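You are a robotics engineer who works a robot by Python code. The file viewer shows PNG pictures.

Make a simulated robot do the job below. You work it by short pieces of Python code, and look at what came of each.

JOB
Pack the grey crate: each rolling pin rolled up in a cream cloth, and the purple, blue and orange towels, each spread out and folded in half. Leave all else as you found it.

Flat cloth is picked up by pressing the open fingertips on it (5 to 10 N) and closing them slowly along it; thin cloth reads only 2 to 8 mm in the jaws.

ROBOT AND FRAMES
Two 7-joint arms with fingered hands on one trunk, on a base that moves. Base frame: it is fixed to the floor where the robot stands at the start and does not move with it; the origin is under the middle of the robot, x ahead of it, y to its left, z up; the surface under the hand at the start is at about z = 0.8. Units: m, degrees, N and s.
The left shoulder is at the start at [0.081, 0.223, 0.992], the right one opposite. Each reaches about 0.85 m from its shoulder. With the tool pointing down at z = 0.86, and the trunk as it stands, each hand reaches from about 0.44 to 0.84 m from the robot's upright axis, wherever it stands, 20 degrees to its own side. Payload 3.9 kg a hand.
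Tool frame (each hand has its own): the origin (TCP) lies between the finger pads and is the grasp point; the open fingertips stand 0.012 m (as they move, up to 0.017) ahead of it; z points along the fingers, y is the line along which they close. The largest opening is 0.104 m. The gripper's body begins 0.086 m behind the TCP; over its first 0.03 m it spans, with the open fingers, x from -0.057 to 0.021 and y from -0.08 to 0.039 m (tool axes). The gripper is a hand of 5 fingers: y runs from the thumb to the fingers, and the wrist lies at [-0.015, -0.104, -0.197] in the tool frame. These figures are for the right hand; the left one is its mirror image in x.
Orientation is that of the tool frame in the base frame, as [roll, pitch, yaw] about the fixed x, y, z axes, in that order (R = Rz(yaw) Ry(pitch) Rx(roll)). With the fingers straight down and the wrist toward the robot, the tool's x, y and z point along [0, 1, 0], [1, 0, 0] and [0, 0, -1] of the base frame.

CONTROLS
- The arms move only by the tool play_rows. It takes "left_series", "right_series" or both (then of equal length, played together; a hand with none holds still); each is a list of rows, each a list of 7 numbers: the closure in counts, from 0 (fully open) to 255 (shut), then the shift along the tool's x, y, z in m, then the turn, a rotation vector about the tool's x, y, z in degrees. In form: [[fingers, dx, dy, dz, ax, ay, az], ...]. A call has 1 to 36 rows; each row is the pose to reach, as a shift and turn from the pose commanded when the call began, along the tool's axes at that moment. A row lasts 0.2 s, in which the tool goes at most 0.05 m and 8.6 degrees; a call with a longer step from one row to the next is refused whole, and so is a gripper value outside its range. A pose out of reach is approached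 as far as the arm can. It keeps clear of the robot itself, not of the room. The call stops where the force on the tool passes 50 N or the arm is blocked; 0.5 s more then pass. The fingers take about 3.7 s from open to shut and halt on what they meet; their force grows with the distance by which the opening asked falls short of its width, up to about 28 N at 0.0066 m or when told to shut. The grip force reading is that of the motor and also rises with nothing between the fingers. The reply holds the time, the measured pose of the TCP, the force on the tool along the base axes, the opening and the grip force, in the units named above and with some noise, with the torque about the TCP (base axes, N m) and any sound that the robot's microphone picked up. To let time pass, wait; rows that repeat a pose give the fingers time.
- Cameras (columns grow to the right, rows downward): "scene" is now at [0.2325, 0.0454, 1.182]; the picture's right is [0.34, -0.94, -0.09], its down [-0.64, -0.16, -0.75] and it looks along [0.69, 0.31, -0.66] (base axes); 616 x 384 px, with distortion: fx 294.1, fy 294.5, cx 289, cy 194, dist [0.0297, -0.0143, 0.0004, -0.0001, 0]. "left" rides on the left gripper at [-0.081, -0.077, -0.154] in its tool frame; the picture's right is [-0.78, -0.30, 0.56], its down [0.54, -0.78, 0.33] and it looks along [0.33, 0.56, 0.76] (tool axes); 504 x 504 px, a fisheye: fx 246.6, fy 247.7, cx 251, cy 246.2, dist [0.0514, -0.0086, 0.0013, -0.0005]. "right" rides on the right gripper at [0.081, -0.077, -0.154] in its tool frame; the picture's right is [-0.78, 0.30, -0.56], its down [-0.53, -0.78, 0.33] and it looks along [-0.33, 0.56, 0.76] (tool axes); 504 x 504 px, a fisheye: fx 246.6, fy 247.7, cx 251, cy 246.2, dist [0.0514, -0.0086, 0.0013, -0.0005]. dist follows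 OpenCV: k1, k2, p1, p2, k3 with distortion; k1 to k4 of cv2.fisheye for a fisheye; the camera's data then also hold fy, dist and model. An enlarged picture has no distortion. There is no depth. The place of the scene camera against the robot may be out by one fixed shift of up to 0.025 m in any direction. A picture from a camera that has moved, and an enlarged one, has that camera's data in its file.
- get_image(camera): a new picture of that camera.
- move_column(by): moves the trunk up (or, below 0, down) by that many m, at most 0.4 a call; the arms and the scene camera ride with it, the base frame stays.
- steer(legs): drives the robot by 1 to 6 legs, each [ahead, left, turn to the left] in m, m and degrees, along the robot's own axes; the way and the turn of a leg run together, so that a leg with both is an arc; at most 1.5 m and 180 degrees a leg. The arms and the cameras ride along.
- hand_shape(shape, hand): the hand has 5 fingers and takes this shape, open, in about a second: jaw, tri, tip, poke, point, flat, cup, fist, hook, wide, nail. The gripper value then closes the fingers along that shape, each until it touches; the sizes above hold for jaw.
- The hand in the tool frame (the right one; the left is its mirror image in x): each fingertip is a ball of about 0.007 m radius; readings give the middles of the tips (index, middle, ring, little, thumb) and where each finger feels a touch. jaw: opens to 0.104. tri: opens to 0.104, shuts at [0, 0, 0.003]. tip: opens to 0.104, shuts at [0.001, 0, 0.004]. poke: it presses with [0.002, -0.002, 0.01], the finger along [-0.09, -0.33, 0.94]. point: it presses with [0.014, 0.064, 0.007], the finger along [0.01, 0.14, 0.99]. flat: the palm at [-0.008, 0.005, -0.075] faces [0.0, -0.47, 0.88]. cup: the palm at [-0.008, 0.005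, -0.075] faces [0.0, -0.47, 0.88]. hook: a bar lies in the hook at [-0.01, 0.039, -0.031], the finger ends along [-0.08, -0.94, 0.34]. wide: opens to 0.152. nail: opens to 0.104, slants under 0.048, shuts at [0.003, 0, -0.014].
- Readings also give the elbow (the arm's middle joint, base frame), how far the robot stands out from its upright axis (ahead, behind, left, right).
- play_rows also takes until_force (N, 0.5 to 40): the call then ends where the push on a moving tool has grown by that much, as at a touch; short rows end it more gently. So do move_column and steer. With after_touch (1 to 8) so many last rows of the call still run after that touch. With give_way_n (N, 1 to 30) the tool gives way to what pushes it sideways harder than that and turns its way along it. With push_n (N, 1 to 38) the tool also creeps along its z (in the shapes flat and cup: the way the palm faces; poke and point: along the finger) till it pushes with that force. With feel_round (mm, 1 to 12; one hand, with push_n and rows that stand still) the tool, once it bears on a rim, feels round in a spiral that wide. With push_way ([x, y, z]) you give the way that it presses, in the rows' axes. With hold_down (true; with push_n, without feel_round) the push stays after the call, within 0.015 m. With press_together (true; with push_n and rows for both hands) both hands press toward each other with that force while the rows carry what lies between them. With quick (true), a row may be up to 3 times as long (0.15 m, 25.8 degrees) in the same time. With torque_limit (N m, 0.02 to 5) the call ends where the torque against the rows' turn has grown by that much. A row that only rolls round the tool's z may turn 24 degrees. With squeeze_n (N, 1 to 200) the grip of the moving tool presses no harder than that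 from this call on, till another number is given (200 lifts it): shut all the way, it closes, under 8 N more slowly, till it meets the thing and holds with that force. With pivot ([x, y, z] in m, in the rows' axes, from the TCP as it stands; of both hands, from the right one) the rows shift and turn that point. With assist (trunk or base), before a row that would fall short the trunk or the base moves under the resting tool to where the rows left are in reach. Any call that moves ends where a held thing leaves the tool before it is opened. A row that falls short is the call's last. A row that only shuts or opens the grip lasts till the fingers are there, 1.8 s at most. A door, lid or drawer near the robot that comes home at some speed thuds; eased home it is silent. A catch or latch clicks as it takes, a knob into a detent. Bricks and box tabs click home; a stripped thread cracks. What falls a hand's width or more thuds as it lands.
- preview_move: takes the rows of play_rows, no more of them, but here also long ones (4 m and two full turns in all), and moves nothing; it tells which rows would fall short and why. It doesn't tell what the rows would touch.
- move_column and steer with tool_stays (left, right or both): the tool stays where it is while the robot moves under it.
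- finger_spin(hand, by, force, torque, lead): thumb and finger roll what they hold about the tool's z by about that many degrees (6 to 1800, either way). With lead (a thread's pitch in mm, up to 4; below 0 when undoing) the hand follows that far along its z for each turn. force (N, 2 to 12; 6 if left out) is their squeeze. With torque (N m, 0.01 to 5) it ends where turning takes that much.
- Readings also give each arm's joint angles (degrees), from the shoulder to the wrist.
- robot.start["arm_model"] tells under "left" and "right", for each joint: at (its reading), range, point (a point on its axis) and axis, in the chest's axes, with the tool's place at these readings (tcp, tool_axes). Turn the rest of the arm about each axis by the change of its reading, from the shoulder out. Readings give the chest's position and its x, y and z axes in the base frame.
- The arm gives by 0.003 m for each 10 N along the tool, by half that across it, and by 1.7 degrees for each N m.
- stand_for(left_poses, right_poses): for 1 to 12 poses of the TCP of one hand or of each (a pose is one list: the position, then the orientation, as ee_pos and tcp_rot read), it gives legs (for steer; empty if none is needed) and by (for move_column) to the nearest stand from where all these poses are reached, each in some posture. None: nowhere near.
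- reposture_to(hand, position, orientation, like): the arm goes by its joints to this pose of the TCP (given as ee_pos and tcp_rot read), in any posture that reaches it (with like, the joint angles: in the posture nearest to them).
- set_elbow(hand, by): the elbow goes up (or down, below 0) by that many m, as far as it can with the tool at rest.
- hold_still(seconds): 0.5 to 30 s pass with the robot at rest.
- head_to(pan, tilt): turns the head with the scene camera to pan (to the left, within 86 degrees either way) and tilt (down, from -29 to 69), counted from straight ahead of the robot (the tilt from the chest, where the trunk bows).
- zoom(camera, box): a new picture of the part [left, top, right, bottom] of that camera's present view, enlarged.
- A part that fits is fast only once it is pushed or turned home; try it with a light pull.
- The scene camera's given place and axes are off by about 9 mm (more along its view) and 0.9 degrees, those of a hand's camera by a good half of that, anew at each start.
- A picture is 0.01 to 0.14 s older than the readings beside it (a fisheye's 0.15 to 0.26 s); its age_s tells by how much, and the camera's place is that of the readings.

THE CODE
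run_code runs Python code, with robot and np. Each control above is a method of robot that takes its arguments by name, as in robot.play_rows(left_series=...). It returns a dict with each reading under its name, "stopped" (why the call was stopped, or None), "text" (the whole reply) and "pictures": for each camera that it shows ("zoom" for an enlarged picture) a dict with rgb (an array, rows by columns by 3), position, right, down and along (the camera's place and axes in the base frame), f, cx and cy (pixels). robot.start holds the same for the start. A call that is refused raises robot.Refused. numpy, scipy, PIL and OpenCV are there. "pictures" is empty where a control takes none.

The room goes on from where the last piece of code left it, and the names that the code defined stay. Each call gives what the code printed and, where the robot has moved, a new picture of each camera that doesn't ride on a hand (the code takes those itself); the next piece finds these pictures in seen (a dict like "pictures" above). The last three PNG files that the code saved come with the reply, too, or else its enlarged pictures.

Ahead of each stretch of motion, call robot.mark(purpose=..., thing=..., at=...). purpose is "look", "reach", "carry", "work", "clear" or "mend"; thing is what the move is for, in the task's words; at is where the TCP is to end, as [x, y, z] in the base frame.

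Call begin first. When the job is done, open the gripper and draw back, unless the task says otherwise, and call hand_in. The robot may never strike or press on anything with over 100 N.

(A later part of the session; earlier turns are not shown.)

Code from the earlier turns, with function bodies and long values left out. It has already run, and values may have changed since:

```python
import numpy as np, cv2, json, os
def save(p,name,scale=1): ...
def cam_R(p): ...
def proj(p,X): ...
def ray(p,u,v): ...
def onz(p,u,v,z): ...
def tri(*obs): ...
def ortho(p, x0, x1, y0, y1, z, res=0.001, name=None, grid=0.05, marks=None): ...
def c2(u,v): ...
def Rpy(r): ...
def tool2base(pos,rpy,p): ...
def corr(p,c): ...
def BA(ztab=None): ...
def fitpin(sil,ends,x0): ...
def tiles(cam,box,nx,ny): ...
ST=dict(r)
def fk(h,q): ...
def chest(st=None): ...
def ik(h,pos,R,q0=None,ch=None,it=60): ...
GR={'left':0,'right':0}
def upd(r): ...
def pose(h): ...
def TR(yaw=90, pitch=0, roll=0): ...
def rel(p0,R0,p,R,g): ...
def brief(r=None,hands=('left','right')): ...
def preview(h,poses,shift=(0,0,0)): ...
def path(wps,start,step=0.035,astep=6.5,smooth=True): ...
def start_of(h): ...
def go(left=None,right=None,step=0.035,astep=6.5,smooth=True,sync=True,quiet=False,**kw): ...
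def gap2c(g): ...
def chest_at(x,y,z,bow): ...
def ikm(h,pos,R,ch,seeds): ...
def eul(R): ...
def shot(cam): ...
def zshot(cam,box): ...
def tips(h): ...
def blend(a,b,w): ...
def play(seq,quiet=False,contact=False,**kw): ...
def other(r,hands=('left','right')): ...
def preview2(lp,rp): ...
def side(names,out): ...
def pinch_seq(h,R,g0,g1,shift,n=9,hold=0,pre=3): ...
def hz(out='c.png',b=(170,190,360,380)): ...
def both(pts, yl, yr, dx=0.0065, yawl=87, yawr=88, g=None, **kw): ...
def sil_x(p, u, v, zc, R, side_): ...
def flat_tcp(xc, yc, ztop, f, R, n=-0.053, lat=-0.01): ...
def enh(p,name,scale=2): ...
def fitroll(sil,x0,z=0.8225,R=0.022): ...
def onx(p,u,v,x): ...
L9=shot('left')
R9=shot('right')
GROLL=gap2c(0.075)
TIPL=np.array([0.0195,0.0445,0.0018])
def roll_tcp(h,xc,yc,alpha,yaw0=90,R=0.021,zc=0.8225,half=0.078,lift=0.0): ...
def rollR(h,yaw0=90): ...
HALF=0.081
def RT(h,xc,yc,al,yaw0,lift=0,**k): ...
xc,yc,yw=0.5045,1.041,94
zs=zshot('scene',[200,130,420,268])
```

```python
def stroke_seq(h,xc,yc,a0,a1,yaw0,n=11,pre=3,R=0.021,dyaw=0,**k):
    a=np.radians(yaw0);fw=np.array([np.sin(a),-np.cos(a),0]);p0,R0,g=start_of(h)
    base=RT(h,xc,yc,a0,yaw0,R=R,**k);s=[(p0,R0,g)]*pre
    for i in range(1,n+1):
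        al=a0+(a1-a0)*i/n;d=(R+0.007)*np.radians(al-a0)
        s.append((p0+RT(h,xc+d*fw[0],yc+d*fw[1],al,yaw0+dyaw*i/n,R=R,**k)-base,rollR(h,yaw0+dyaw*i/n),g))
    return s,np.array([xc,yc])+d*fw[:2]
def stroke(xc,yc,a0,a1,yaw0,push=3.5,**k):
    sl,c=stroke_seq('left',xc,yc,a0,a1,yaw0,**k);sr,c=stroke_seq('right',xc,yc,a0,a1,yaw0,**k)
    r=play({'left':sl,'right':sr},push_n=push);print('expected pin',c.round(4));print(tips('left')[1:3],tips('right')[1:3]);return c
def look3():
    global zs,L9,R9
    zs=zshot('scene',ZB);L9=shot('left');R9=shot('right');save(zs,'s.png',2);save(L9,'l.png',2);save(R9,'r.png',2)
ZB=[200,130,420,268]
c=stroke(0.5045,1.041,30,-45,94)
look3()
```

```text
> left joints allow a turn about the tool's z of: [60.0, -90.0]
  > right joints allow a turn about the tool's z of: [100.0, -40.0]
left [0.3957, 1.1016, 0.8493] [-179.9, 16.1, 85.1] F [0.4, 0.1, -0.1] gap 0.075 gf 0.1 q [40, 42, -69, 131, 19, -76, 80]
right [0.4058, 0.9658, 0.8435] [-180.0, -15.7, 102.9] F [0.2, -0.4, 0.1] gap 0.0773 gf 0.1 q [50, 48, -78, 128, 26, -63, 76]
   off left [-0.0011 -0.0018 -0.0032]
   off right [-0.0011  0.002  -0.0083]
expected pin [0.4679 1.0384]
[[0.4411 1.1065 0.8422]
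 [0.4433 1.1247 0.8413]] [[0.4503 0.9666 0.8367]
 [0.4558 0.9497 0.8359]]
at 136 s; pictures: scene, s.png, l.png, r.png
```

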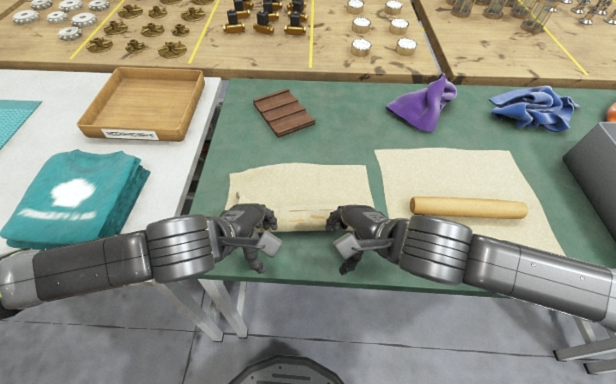

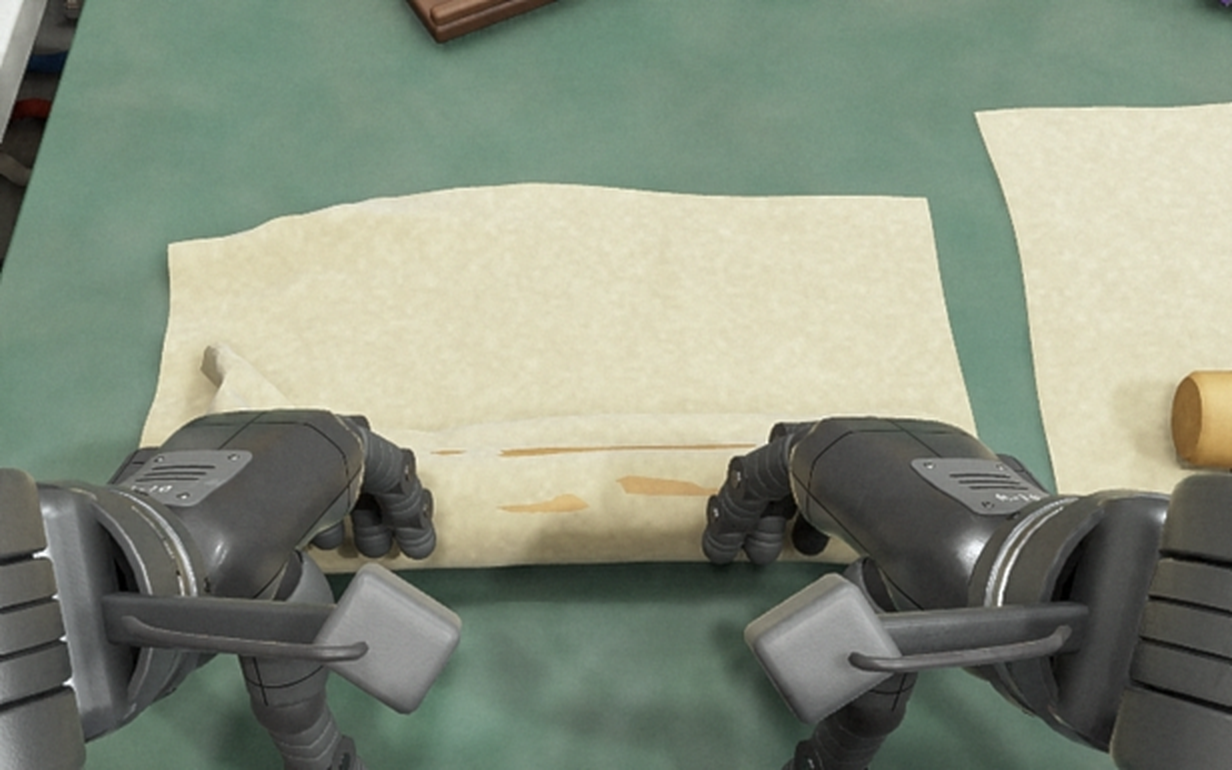

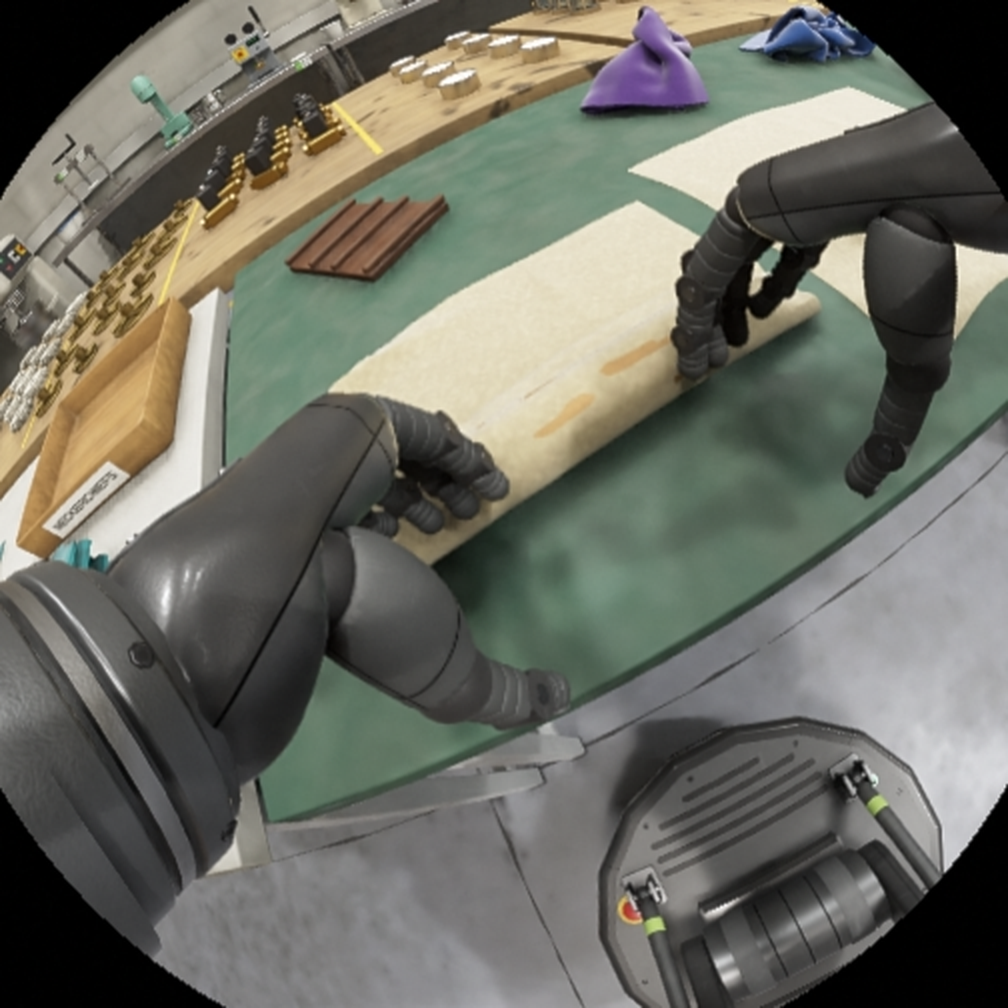

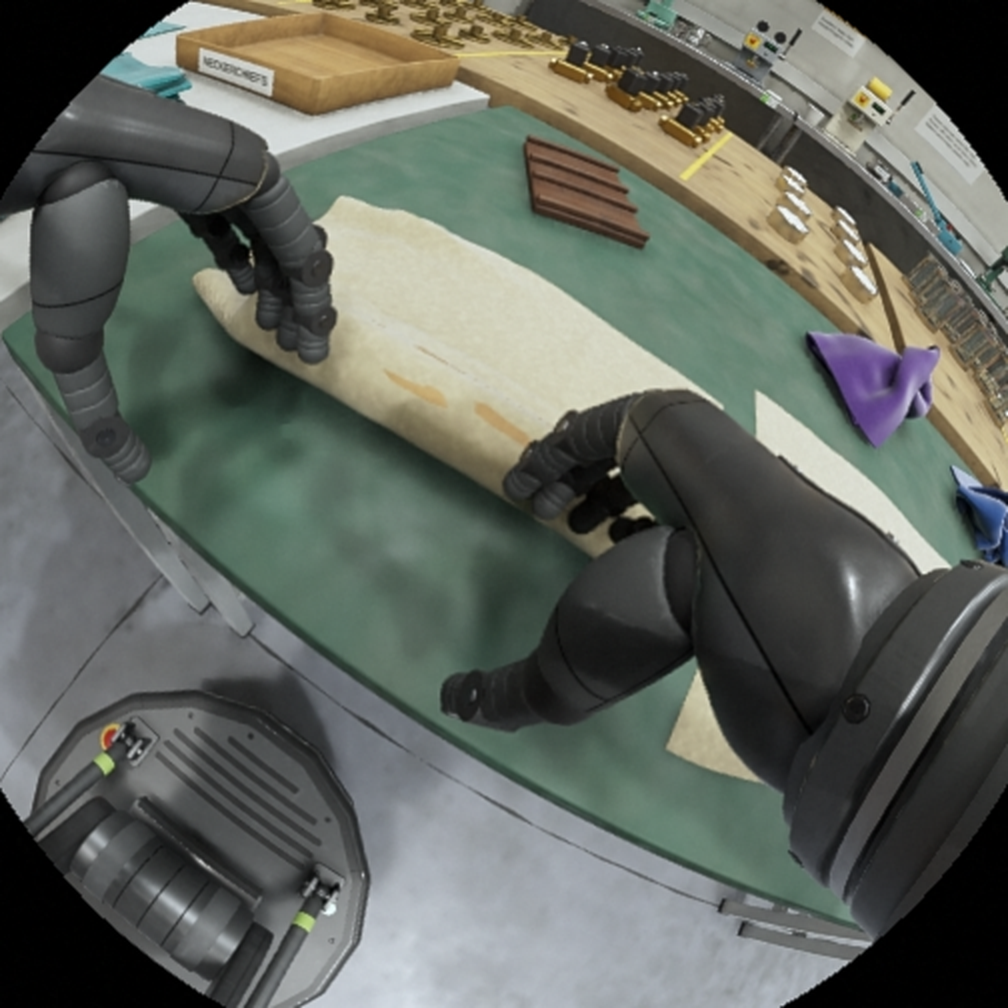

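```python
for u,v in((470,567),(580,564),(680,561)): print(sil_x(zs,*c2(u,v),0.8225,0.0215,1))
enh(zshot('scene',[262,180,350,235]),'a.png');enh(zshot('right',[150,120,290,260]),'b.png');enh(zshot('left',[220,110,370,260]),'c.png')
```

```text
(np.float64(0.468), np.float64(1.0723))
(np.float64(0.4722), np.float64(1.0313))
(np.float64(0.4761), np.float64(0.9939))
at 136 s; pictures: a.png, b.png, c.png
```

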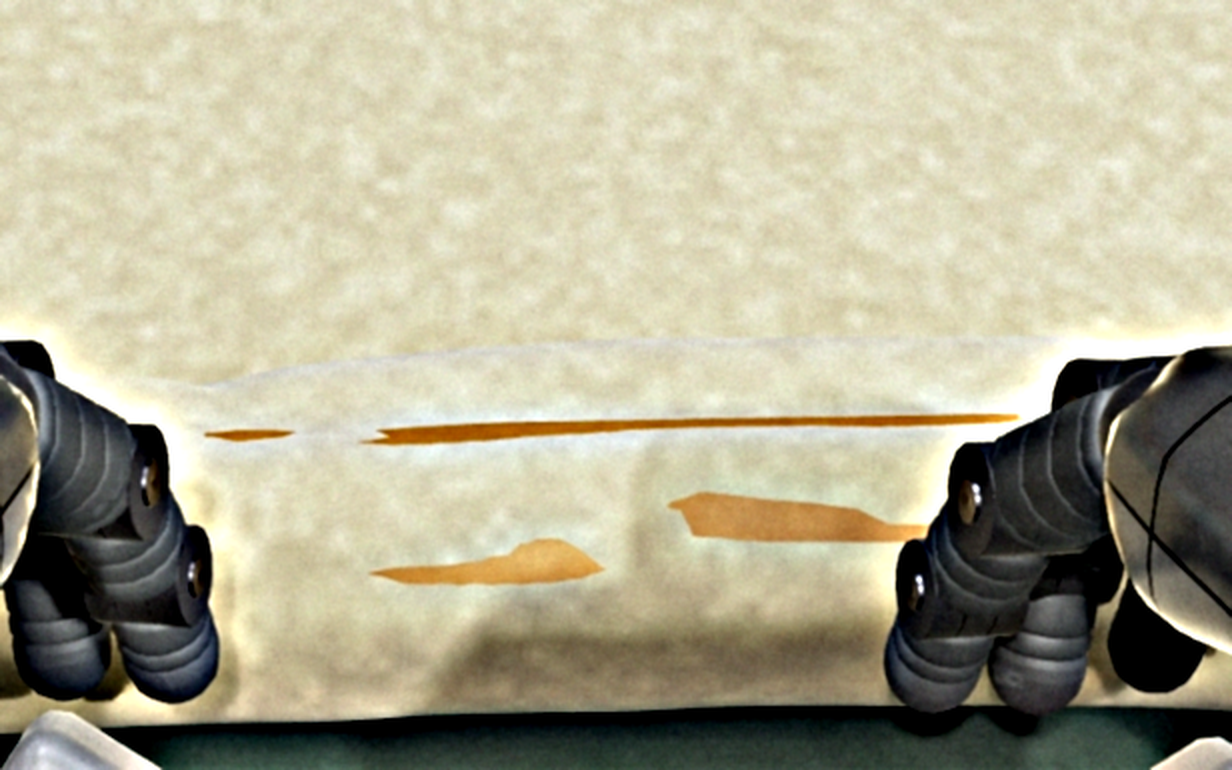

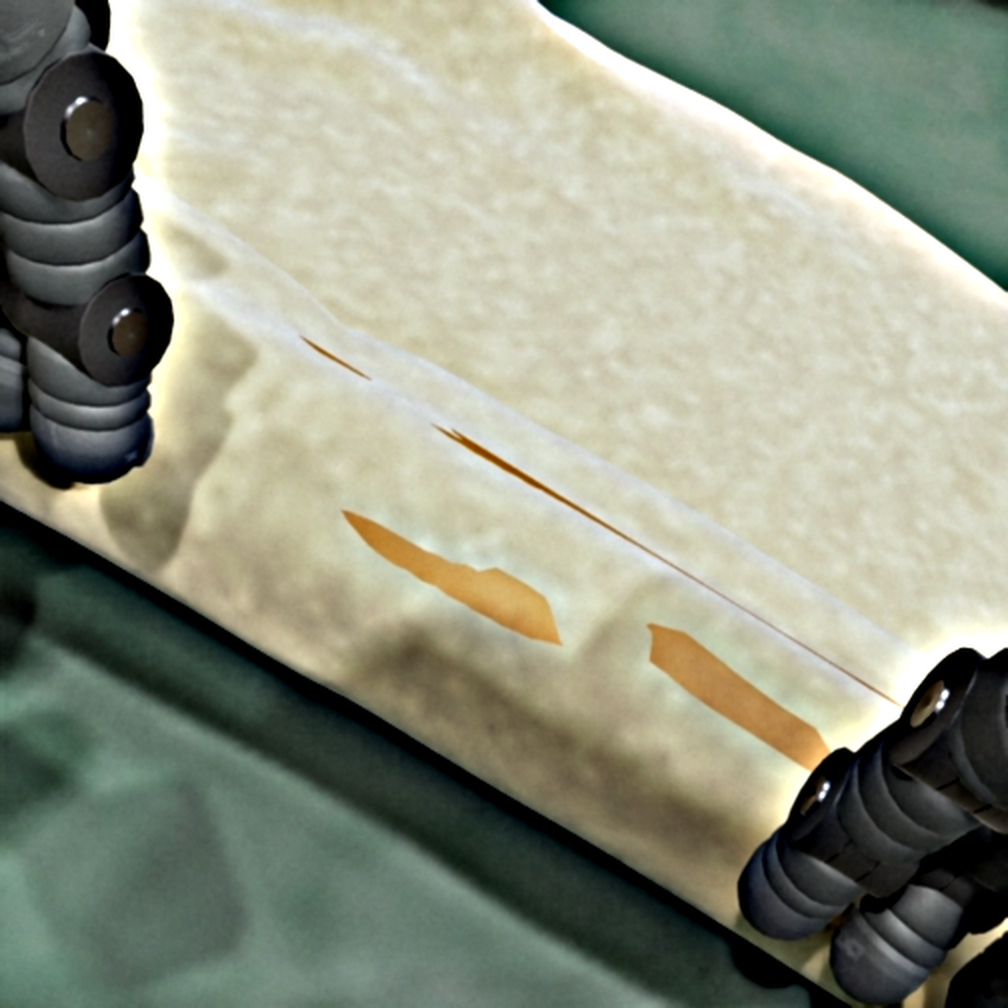

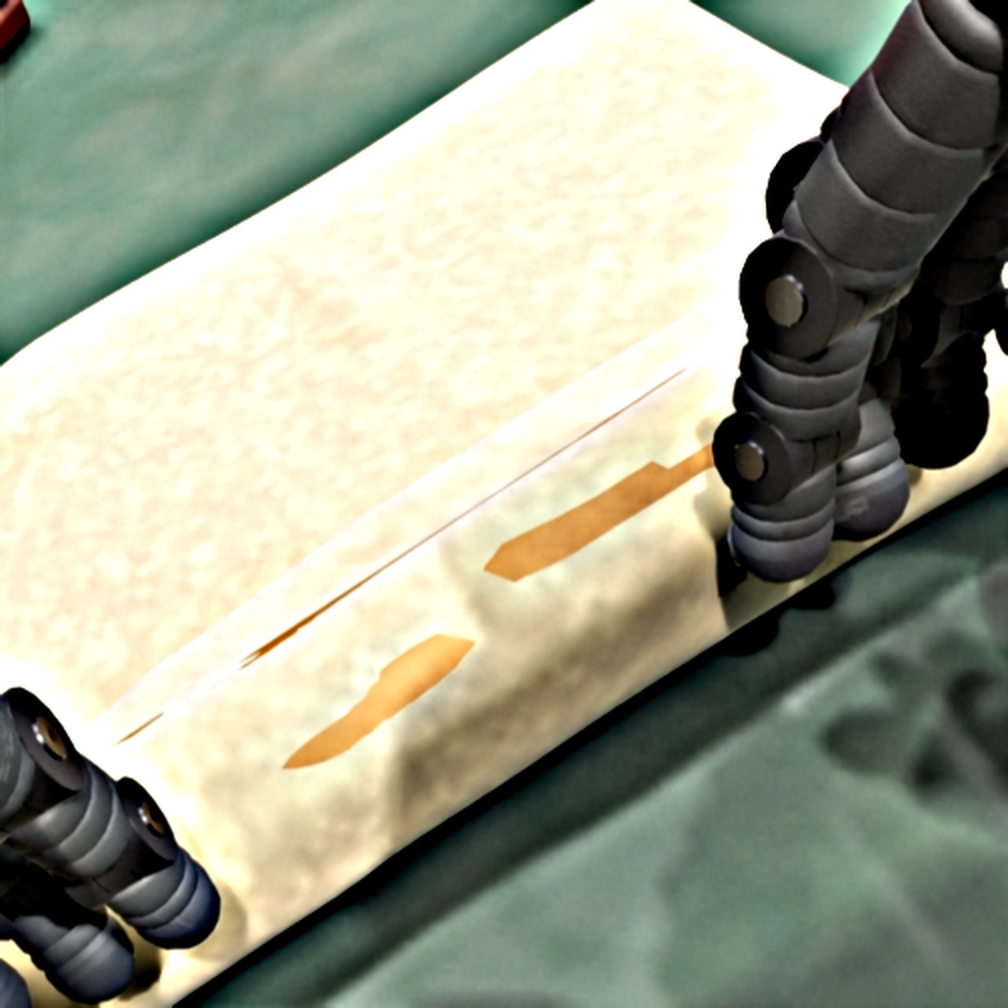

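```python
def toStart(xc,yc,a0,yw,lift=0.002,arc=0.012,**k):
    W={}
    for h in('left','right'):
        p0=start_of(h)[0];p1=RT(h,xc,yc,a0,yw,lift,**k);top=RT(h,xc,yc,0,yw,0.006,**k)
        if np.linalg.norm(p1-p0)<0.02: W[h]=[((p0+p1)/2+[-0.002,0,0.003],rollR(h,yw),GROLL,1),(p1,None,GROLL,2)]
        else: W[h]=[(np.array([p0[0]+0.001,p0[1],top[2]]),rollR(h,yw),GROLL,2),(np.array([p1[0]+0.008,p1[1],top[2]]),None,GROLL,2),(p1,None,GROLL,2)]
    return go(left=W['left'],right=W['right'],sync=False,quiet=True)
robot.mark(purpose='work',thing='roll the rolling pin up in the left cream cloth',at=[float(x) for x in RT('left',0.65,1.05,45,93)])
toStart(0.471,1.038,-30,95)
c=stroke(0.471,1.038,-30,42,95,dyaw=-1.5,pre=2)
look3()
```

```text
> left joints allow a turn about the tool's z of: [50.0, -110.0]
  > right joints allow a turn about the tool's z of: [120.0, -40.0]
left [0.4745, 1.1083, 0.8479] [179.9, 16.0, 84.7] F [0.1, -0.1, 0.0] gap 0.0748 gf 0.1 q [45, 40, -66, 117, 28, -69, 71]
right [0.4827, 0.971, 0.8479] [179.7, -16.1, 102.6] F [0.4, -0.3, 1.3] gap 0.0773 gf 0.1 q [55, 43, -76, 114, 36, -58, 68]
   off left [ 0.0004 -0.0009 -0.0043]
   off right [ 0.0001  0.001  -0.0045]
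expected pin [0.5061 1.0411]
[[0.5189 1.113  0.8401]
 [0.5217 1.1306 0.8392]] [[0.5292 0.9716 0.8422]
 [0.5327 0.9547 0.8403]]
at 140 s; pictures: scene, s.png, l.png, r.png
```

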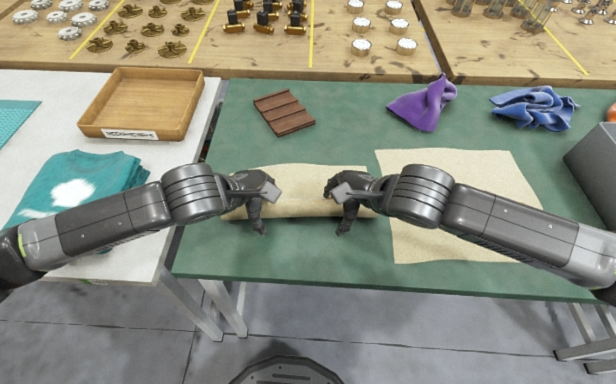

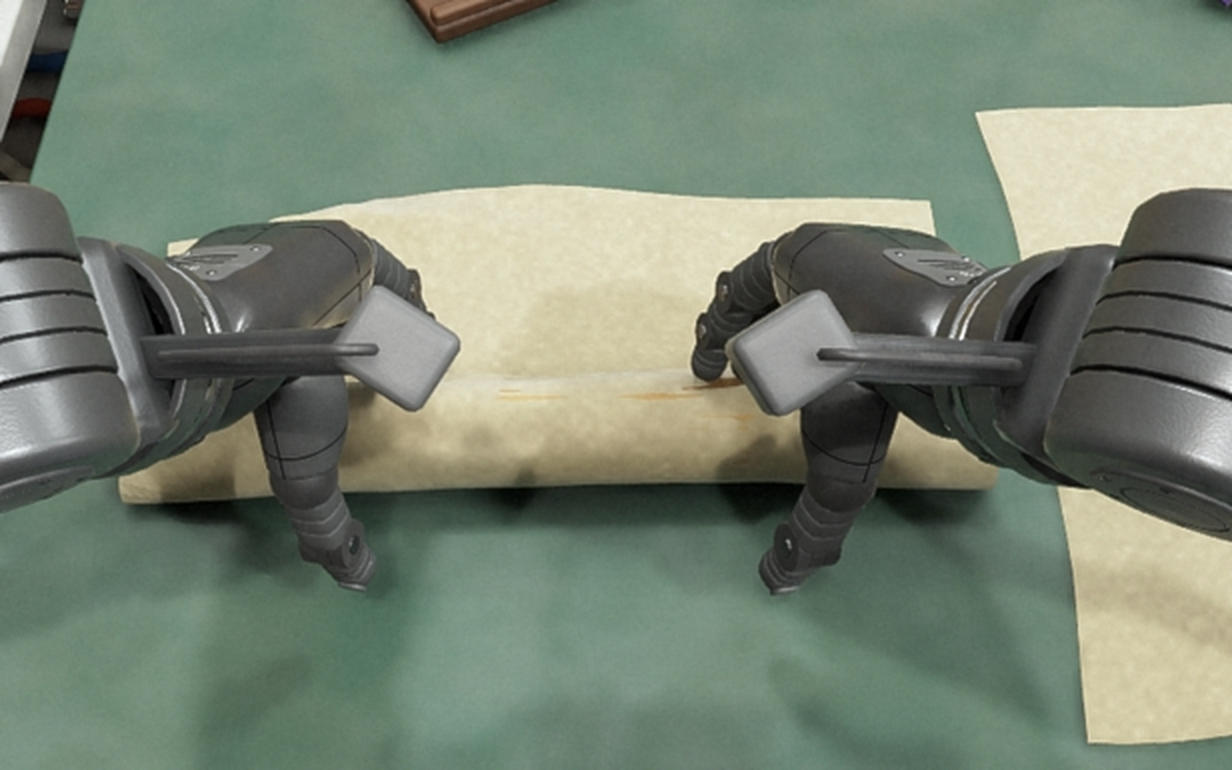

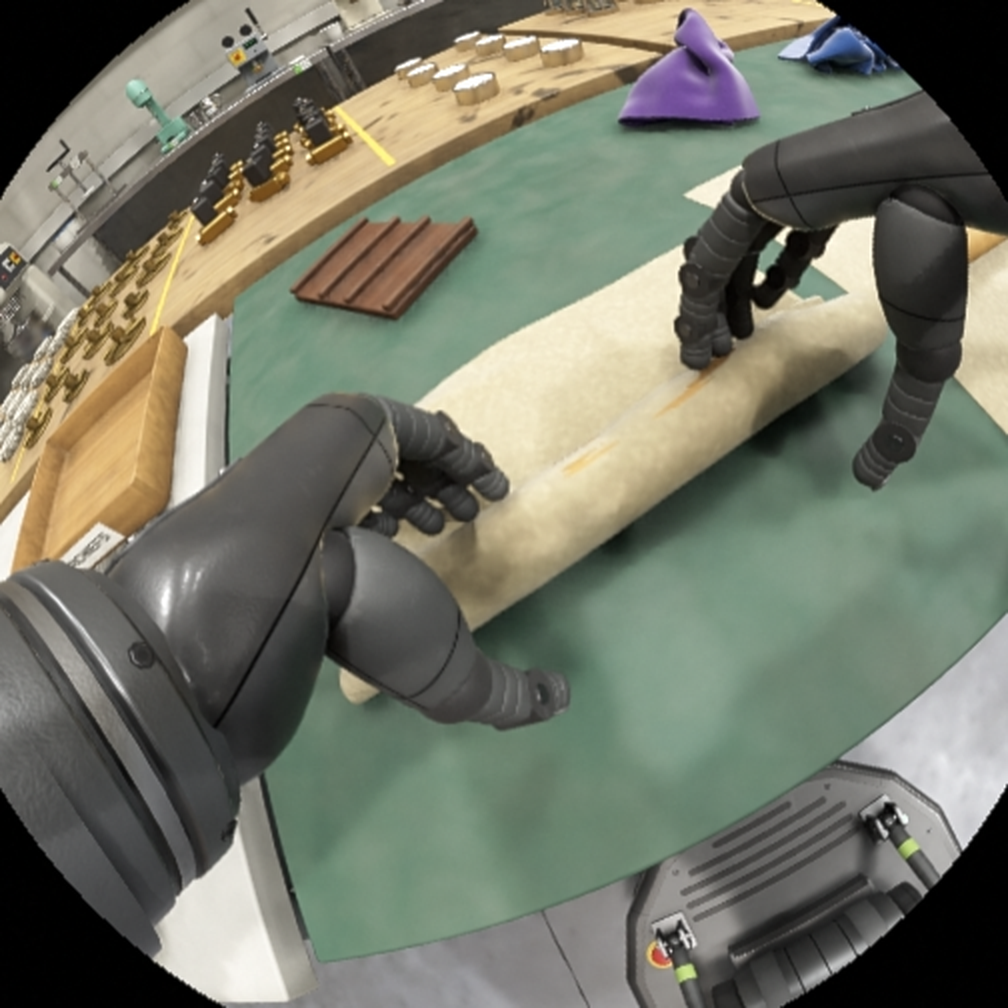

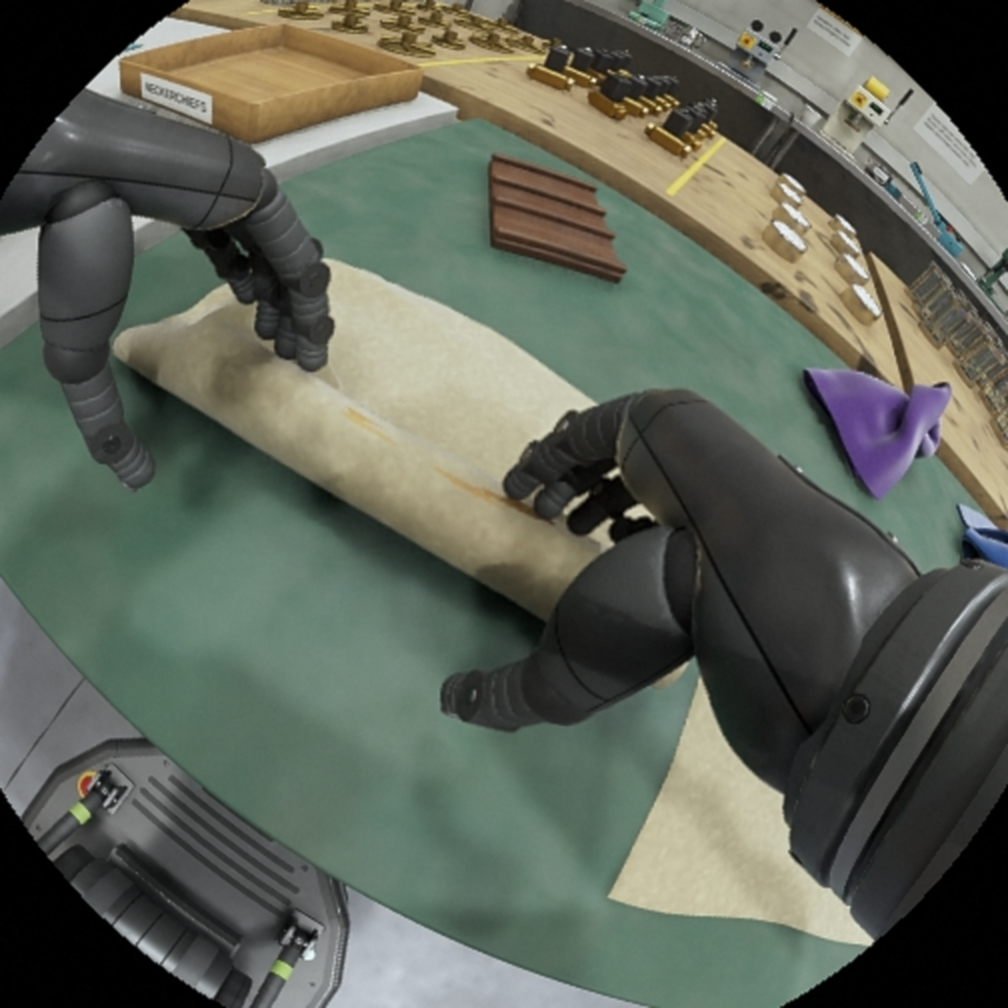

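```python
def creammask(rgb):
    im=cv2.GaussianBlur(np.asarray(rgb).astype(np.float32),(0,0),0.8)
    return (im[...,0]-im[...,1]>-3)&(im[...,0]-im[...,2]>12)&(im.mean(2)>45)
def measure_roll(yc,half=0.045,R=0.0215,zc=0.8225,xr=(0.40,0.78),box=None):
    box=box or ZB
    z=zshot('scene',box);m=creammask(z['rgb']);pts=[]
    for y in np.linspace(yc-half,yc+half,13):
        xs=np.arange(xr[0],xr[1],0.0003);uv=proj(z,np.stack([xs,np.full_like(xs,y),np.full_like(xs,zc-0.006)],1))
        ok=(uv[:,0]>=0)&(uv[:,0]<m.shape[1]-1)&(uv[:,1]>=0)&(uv[:,1]<m.shape[0]-1)
        v=np.zeros(len(xs),bool);v[ok]=m[uv[ok,1].round().astype(int),uv[ok,0].round().astype(int)]
        run=np.convolve(v,np.ones(25),'valid')>=25
        if run.any():
            i=np.argmax(run);pts.append(sil_x(z,uv[i,0],uv[i,1],zc,R,1))
    pts=np.array(pts);k=np.polyfit(pts[:,1]-yc,pts[:,0],1);res=pts[:,0]-np.polyval(k,pts[:,1]-yc)
    good=np.abs(res)<max(0.002,2*np.median(np.abs(res)));k=np.polyfit(pts[good,1]-yc,pts[good,0],1)
    print('roll x %.4f yaw %.1f  (n %d, res %.4f)'%(k[1],90-np.degrees(np.arctan(k[0])),good.sum(),np.abs(res[good]).max()))
    return k[1],90-np.degrees(np.arctan(k[0]))
x,yw=measure_roll(1.041)
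yw=94.5
toStart(x,1.041,-30,yw,lift=0.004)
x2,yw2=measure_roll(1.041)
if abs(x2-x)>0.003: toStart(x2,1.041,-30,yw)
c=stroke(x2,1.041,-30,42,yw,dyaw=-1.0,pre=3,push=4)
x,yw=measure_roll(1.043)
look3()
```

```text
roll x 0.5068 yaw 95.5  (n 13, res 0.0018)
roll x 0.5053 yaw 95.9  (n 13, res 0.0006)
  > left joints allow a turn about the tool's z of: [210.0, -120.0]
  > right joints allow a turn about the tool's z of: [130.0, -190.0]
left [0.5097, 1.1094, 0.847] [-179.9, 15.9, 84.7] F [-0.1, 0.3, 0.0] gap 0.075 gf 0.0 q [47, 37, -64, 110, 31, -66, 67]
right [0.5175, 0.9745, 0.8466] [179.9, -16.1, 102.7] F [-0.1, -0.3, 0.1] gap 0.077 gf 0.1 q [56, 40, -74, 106, 40, -56, 62]
   off left [ 0.0006 -0.0023 -0.0074]
   off right [-0.0003  0.0023 -0.0075]
expected pin [0.5404 1.0438]
[[0.5556 1.1142 0.8405]
 [0.5578 1.1314 0.8385]] [[0.564  0.9752 0.8407]
 [0.5687 0.9587 0.8385]]
roll x 0.4876 yaw 95.3  (n 13, res 0.0006)
at 145 s; pictures: scene, s.png, l.png, r.png
```

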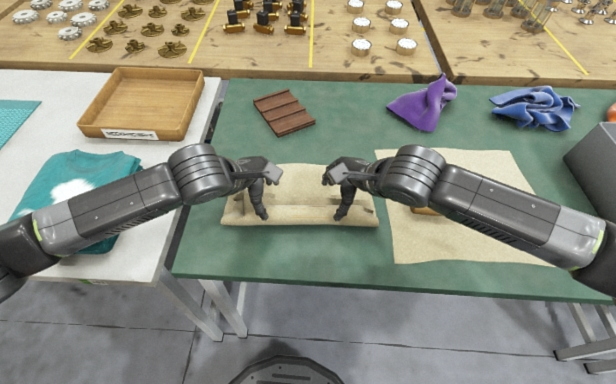

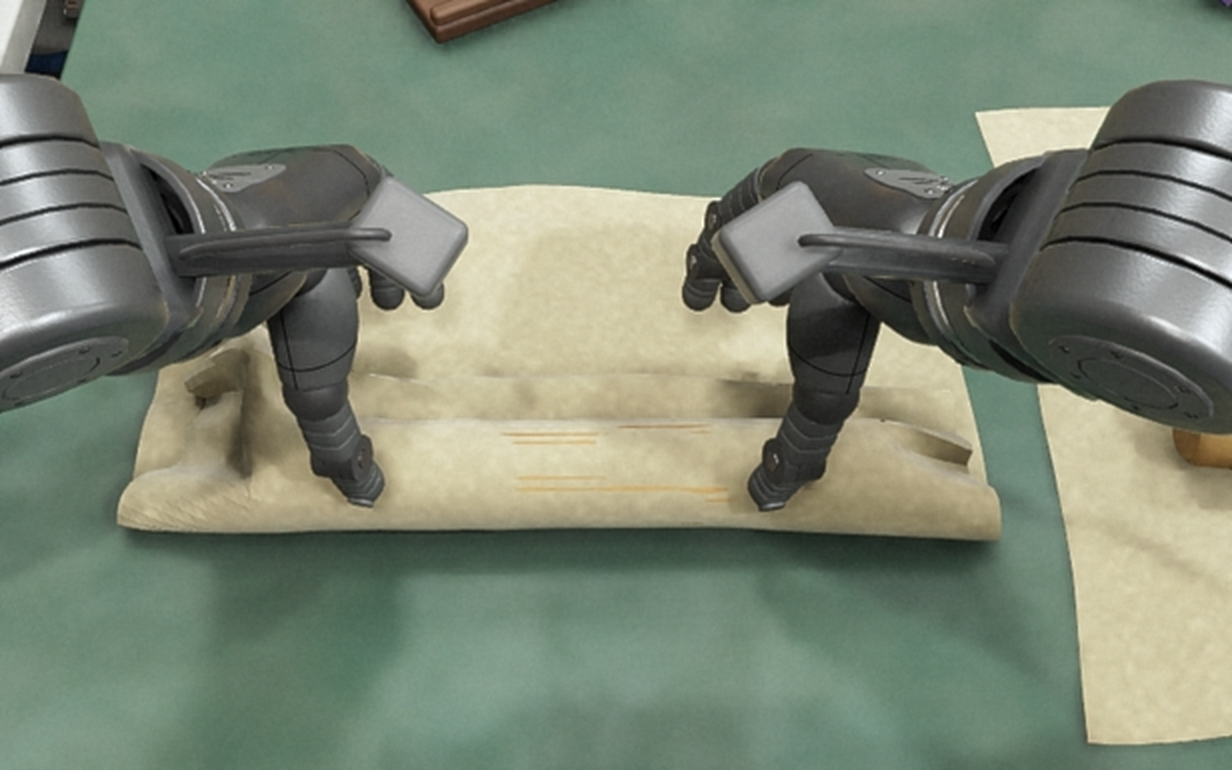

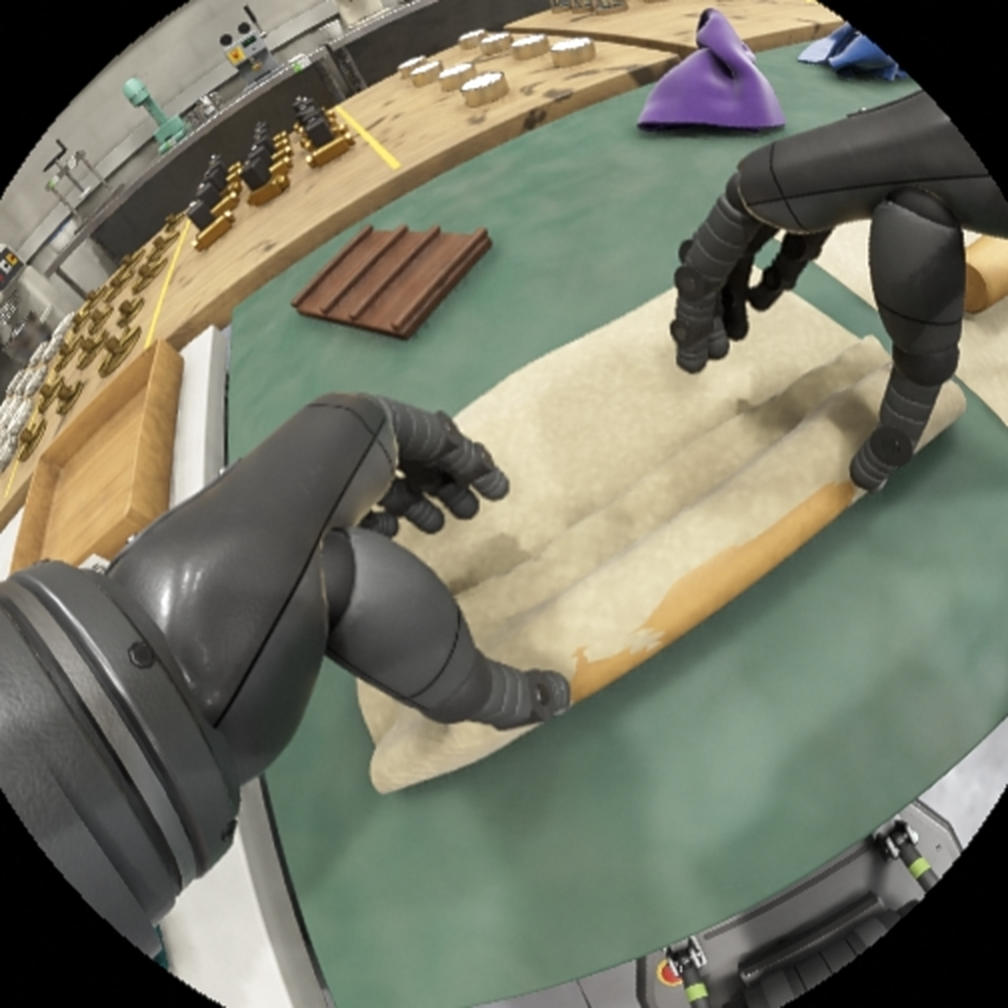

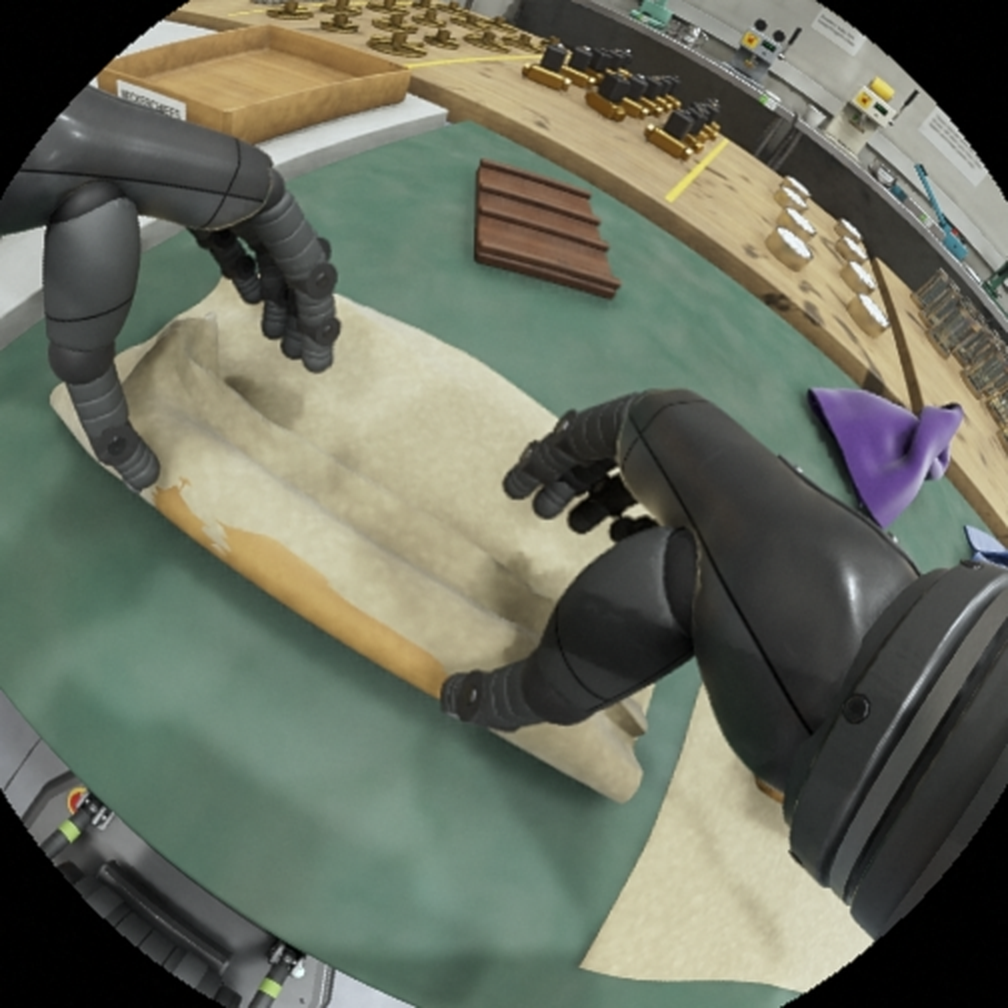

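```python
GROLL=gap2c(0.021);TIPL=np.array([0.0195,0.0175,0.0018])
robot.mark(purpose='mend',thing='roll the rolling pin up in the left cream cloth',at=[float(x) for x in RT('left',0.56,1.045,45,94)])
W={}
for h in('left','right'):
    p0=start_of(h)[0];p1=RT(h,0.486,1.04,-28,95,0.012)
    W[h]=[(p0+[-0.004,0,0.016],rollR(h,95),gap2c(0.068),2),(p1+[0,0,0.002],None,gap2c(0.035),6),(p1,None,GROLL,3)]
r=go(left=W['left'],right=W['right'],sync=False)
print(ST['left_fingertips'],ST['right_fingertips']);print(tips('left'),tips('right'))
x,yw=measure_roll(1.041);look3()
```

```text
> left joints allow a turn about the tool's z of: [230.0, -100.0]
  > right joints allow a turn about the tool's z of: [110.0, -40.0]
left [0.4461, 1.1026, 0.8663] [-179.9, 16.0, 86.0] F [0.0, 0.2, 0.0] gap 0.0196 gf 0.1 q [43, 39, -64, 124, 26, -76, 74]
right [0.458, 0.972, 0.8665] [-180.0, -16.2, 104.0] F [-0.1, -0.5, -0.1] gap 0.0174 gf 0.1 q [54, 45, -73, 120, 37, -62, 67]
[[-0.006, 0.0175, 0.0043], [0.0115, 0.0166, 0.0041], [0.0279, 0.0176, 0.0], [0.0422, 0.0201, -0.0124], [0.0007, -0.0185, 0.0026]] [[0.0057, 0.0158, 0.0039], [-0.0114, 0.0165, 0.0038], [-0.0279, 0.0184, 0.0006], [-0.0428, 0.0199, -0.0122], [0.0, -0.0138, 0.0017]]
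[[0.4631 1.0944 0.8638]
 [0.4633 1.1113 0.8592]
 [0.4655 1.1281 0.8586]
 [0.4692 1.1451 0.8666]
 [0.4276 1.1039 0.8636]] [[0.4717 0.9822 0.8643]
 [0.4764 0.9664 0.8597]
 [0.4823 0.9506 0.8581]
 [0.4881 0.9336 0.8663]
 [0.4445 0.9691 0.8649]]
roll x 0.4886 yaw 94.4  (n 13, res 0.0017)
at 149 s; pictures: scene, s.png, l.png, r.png
```

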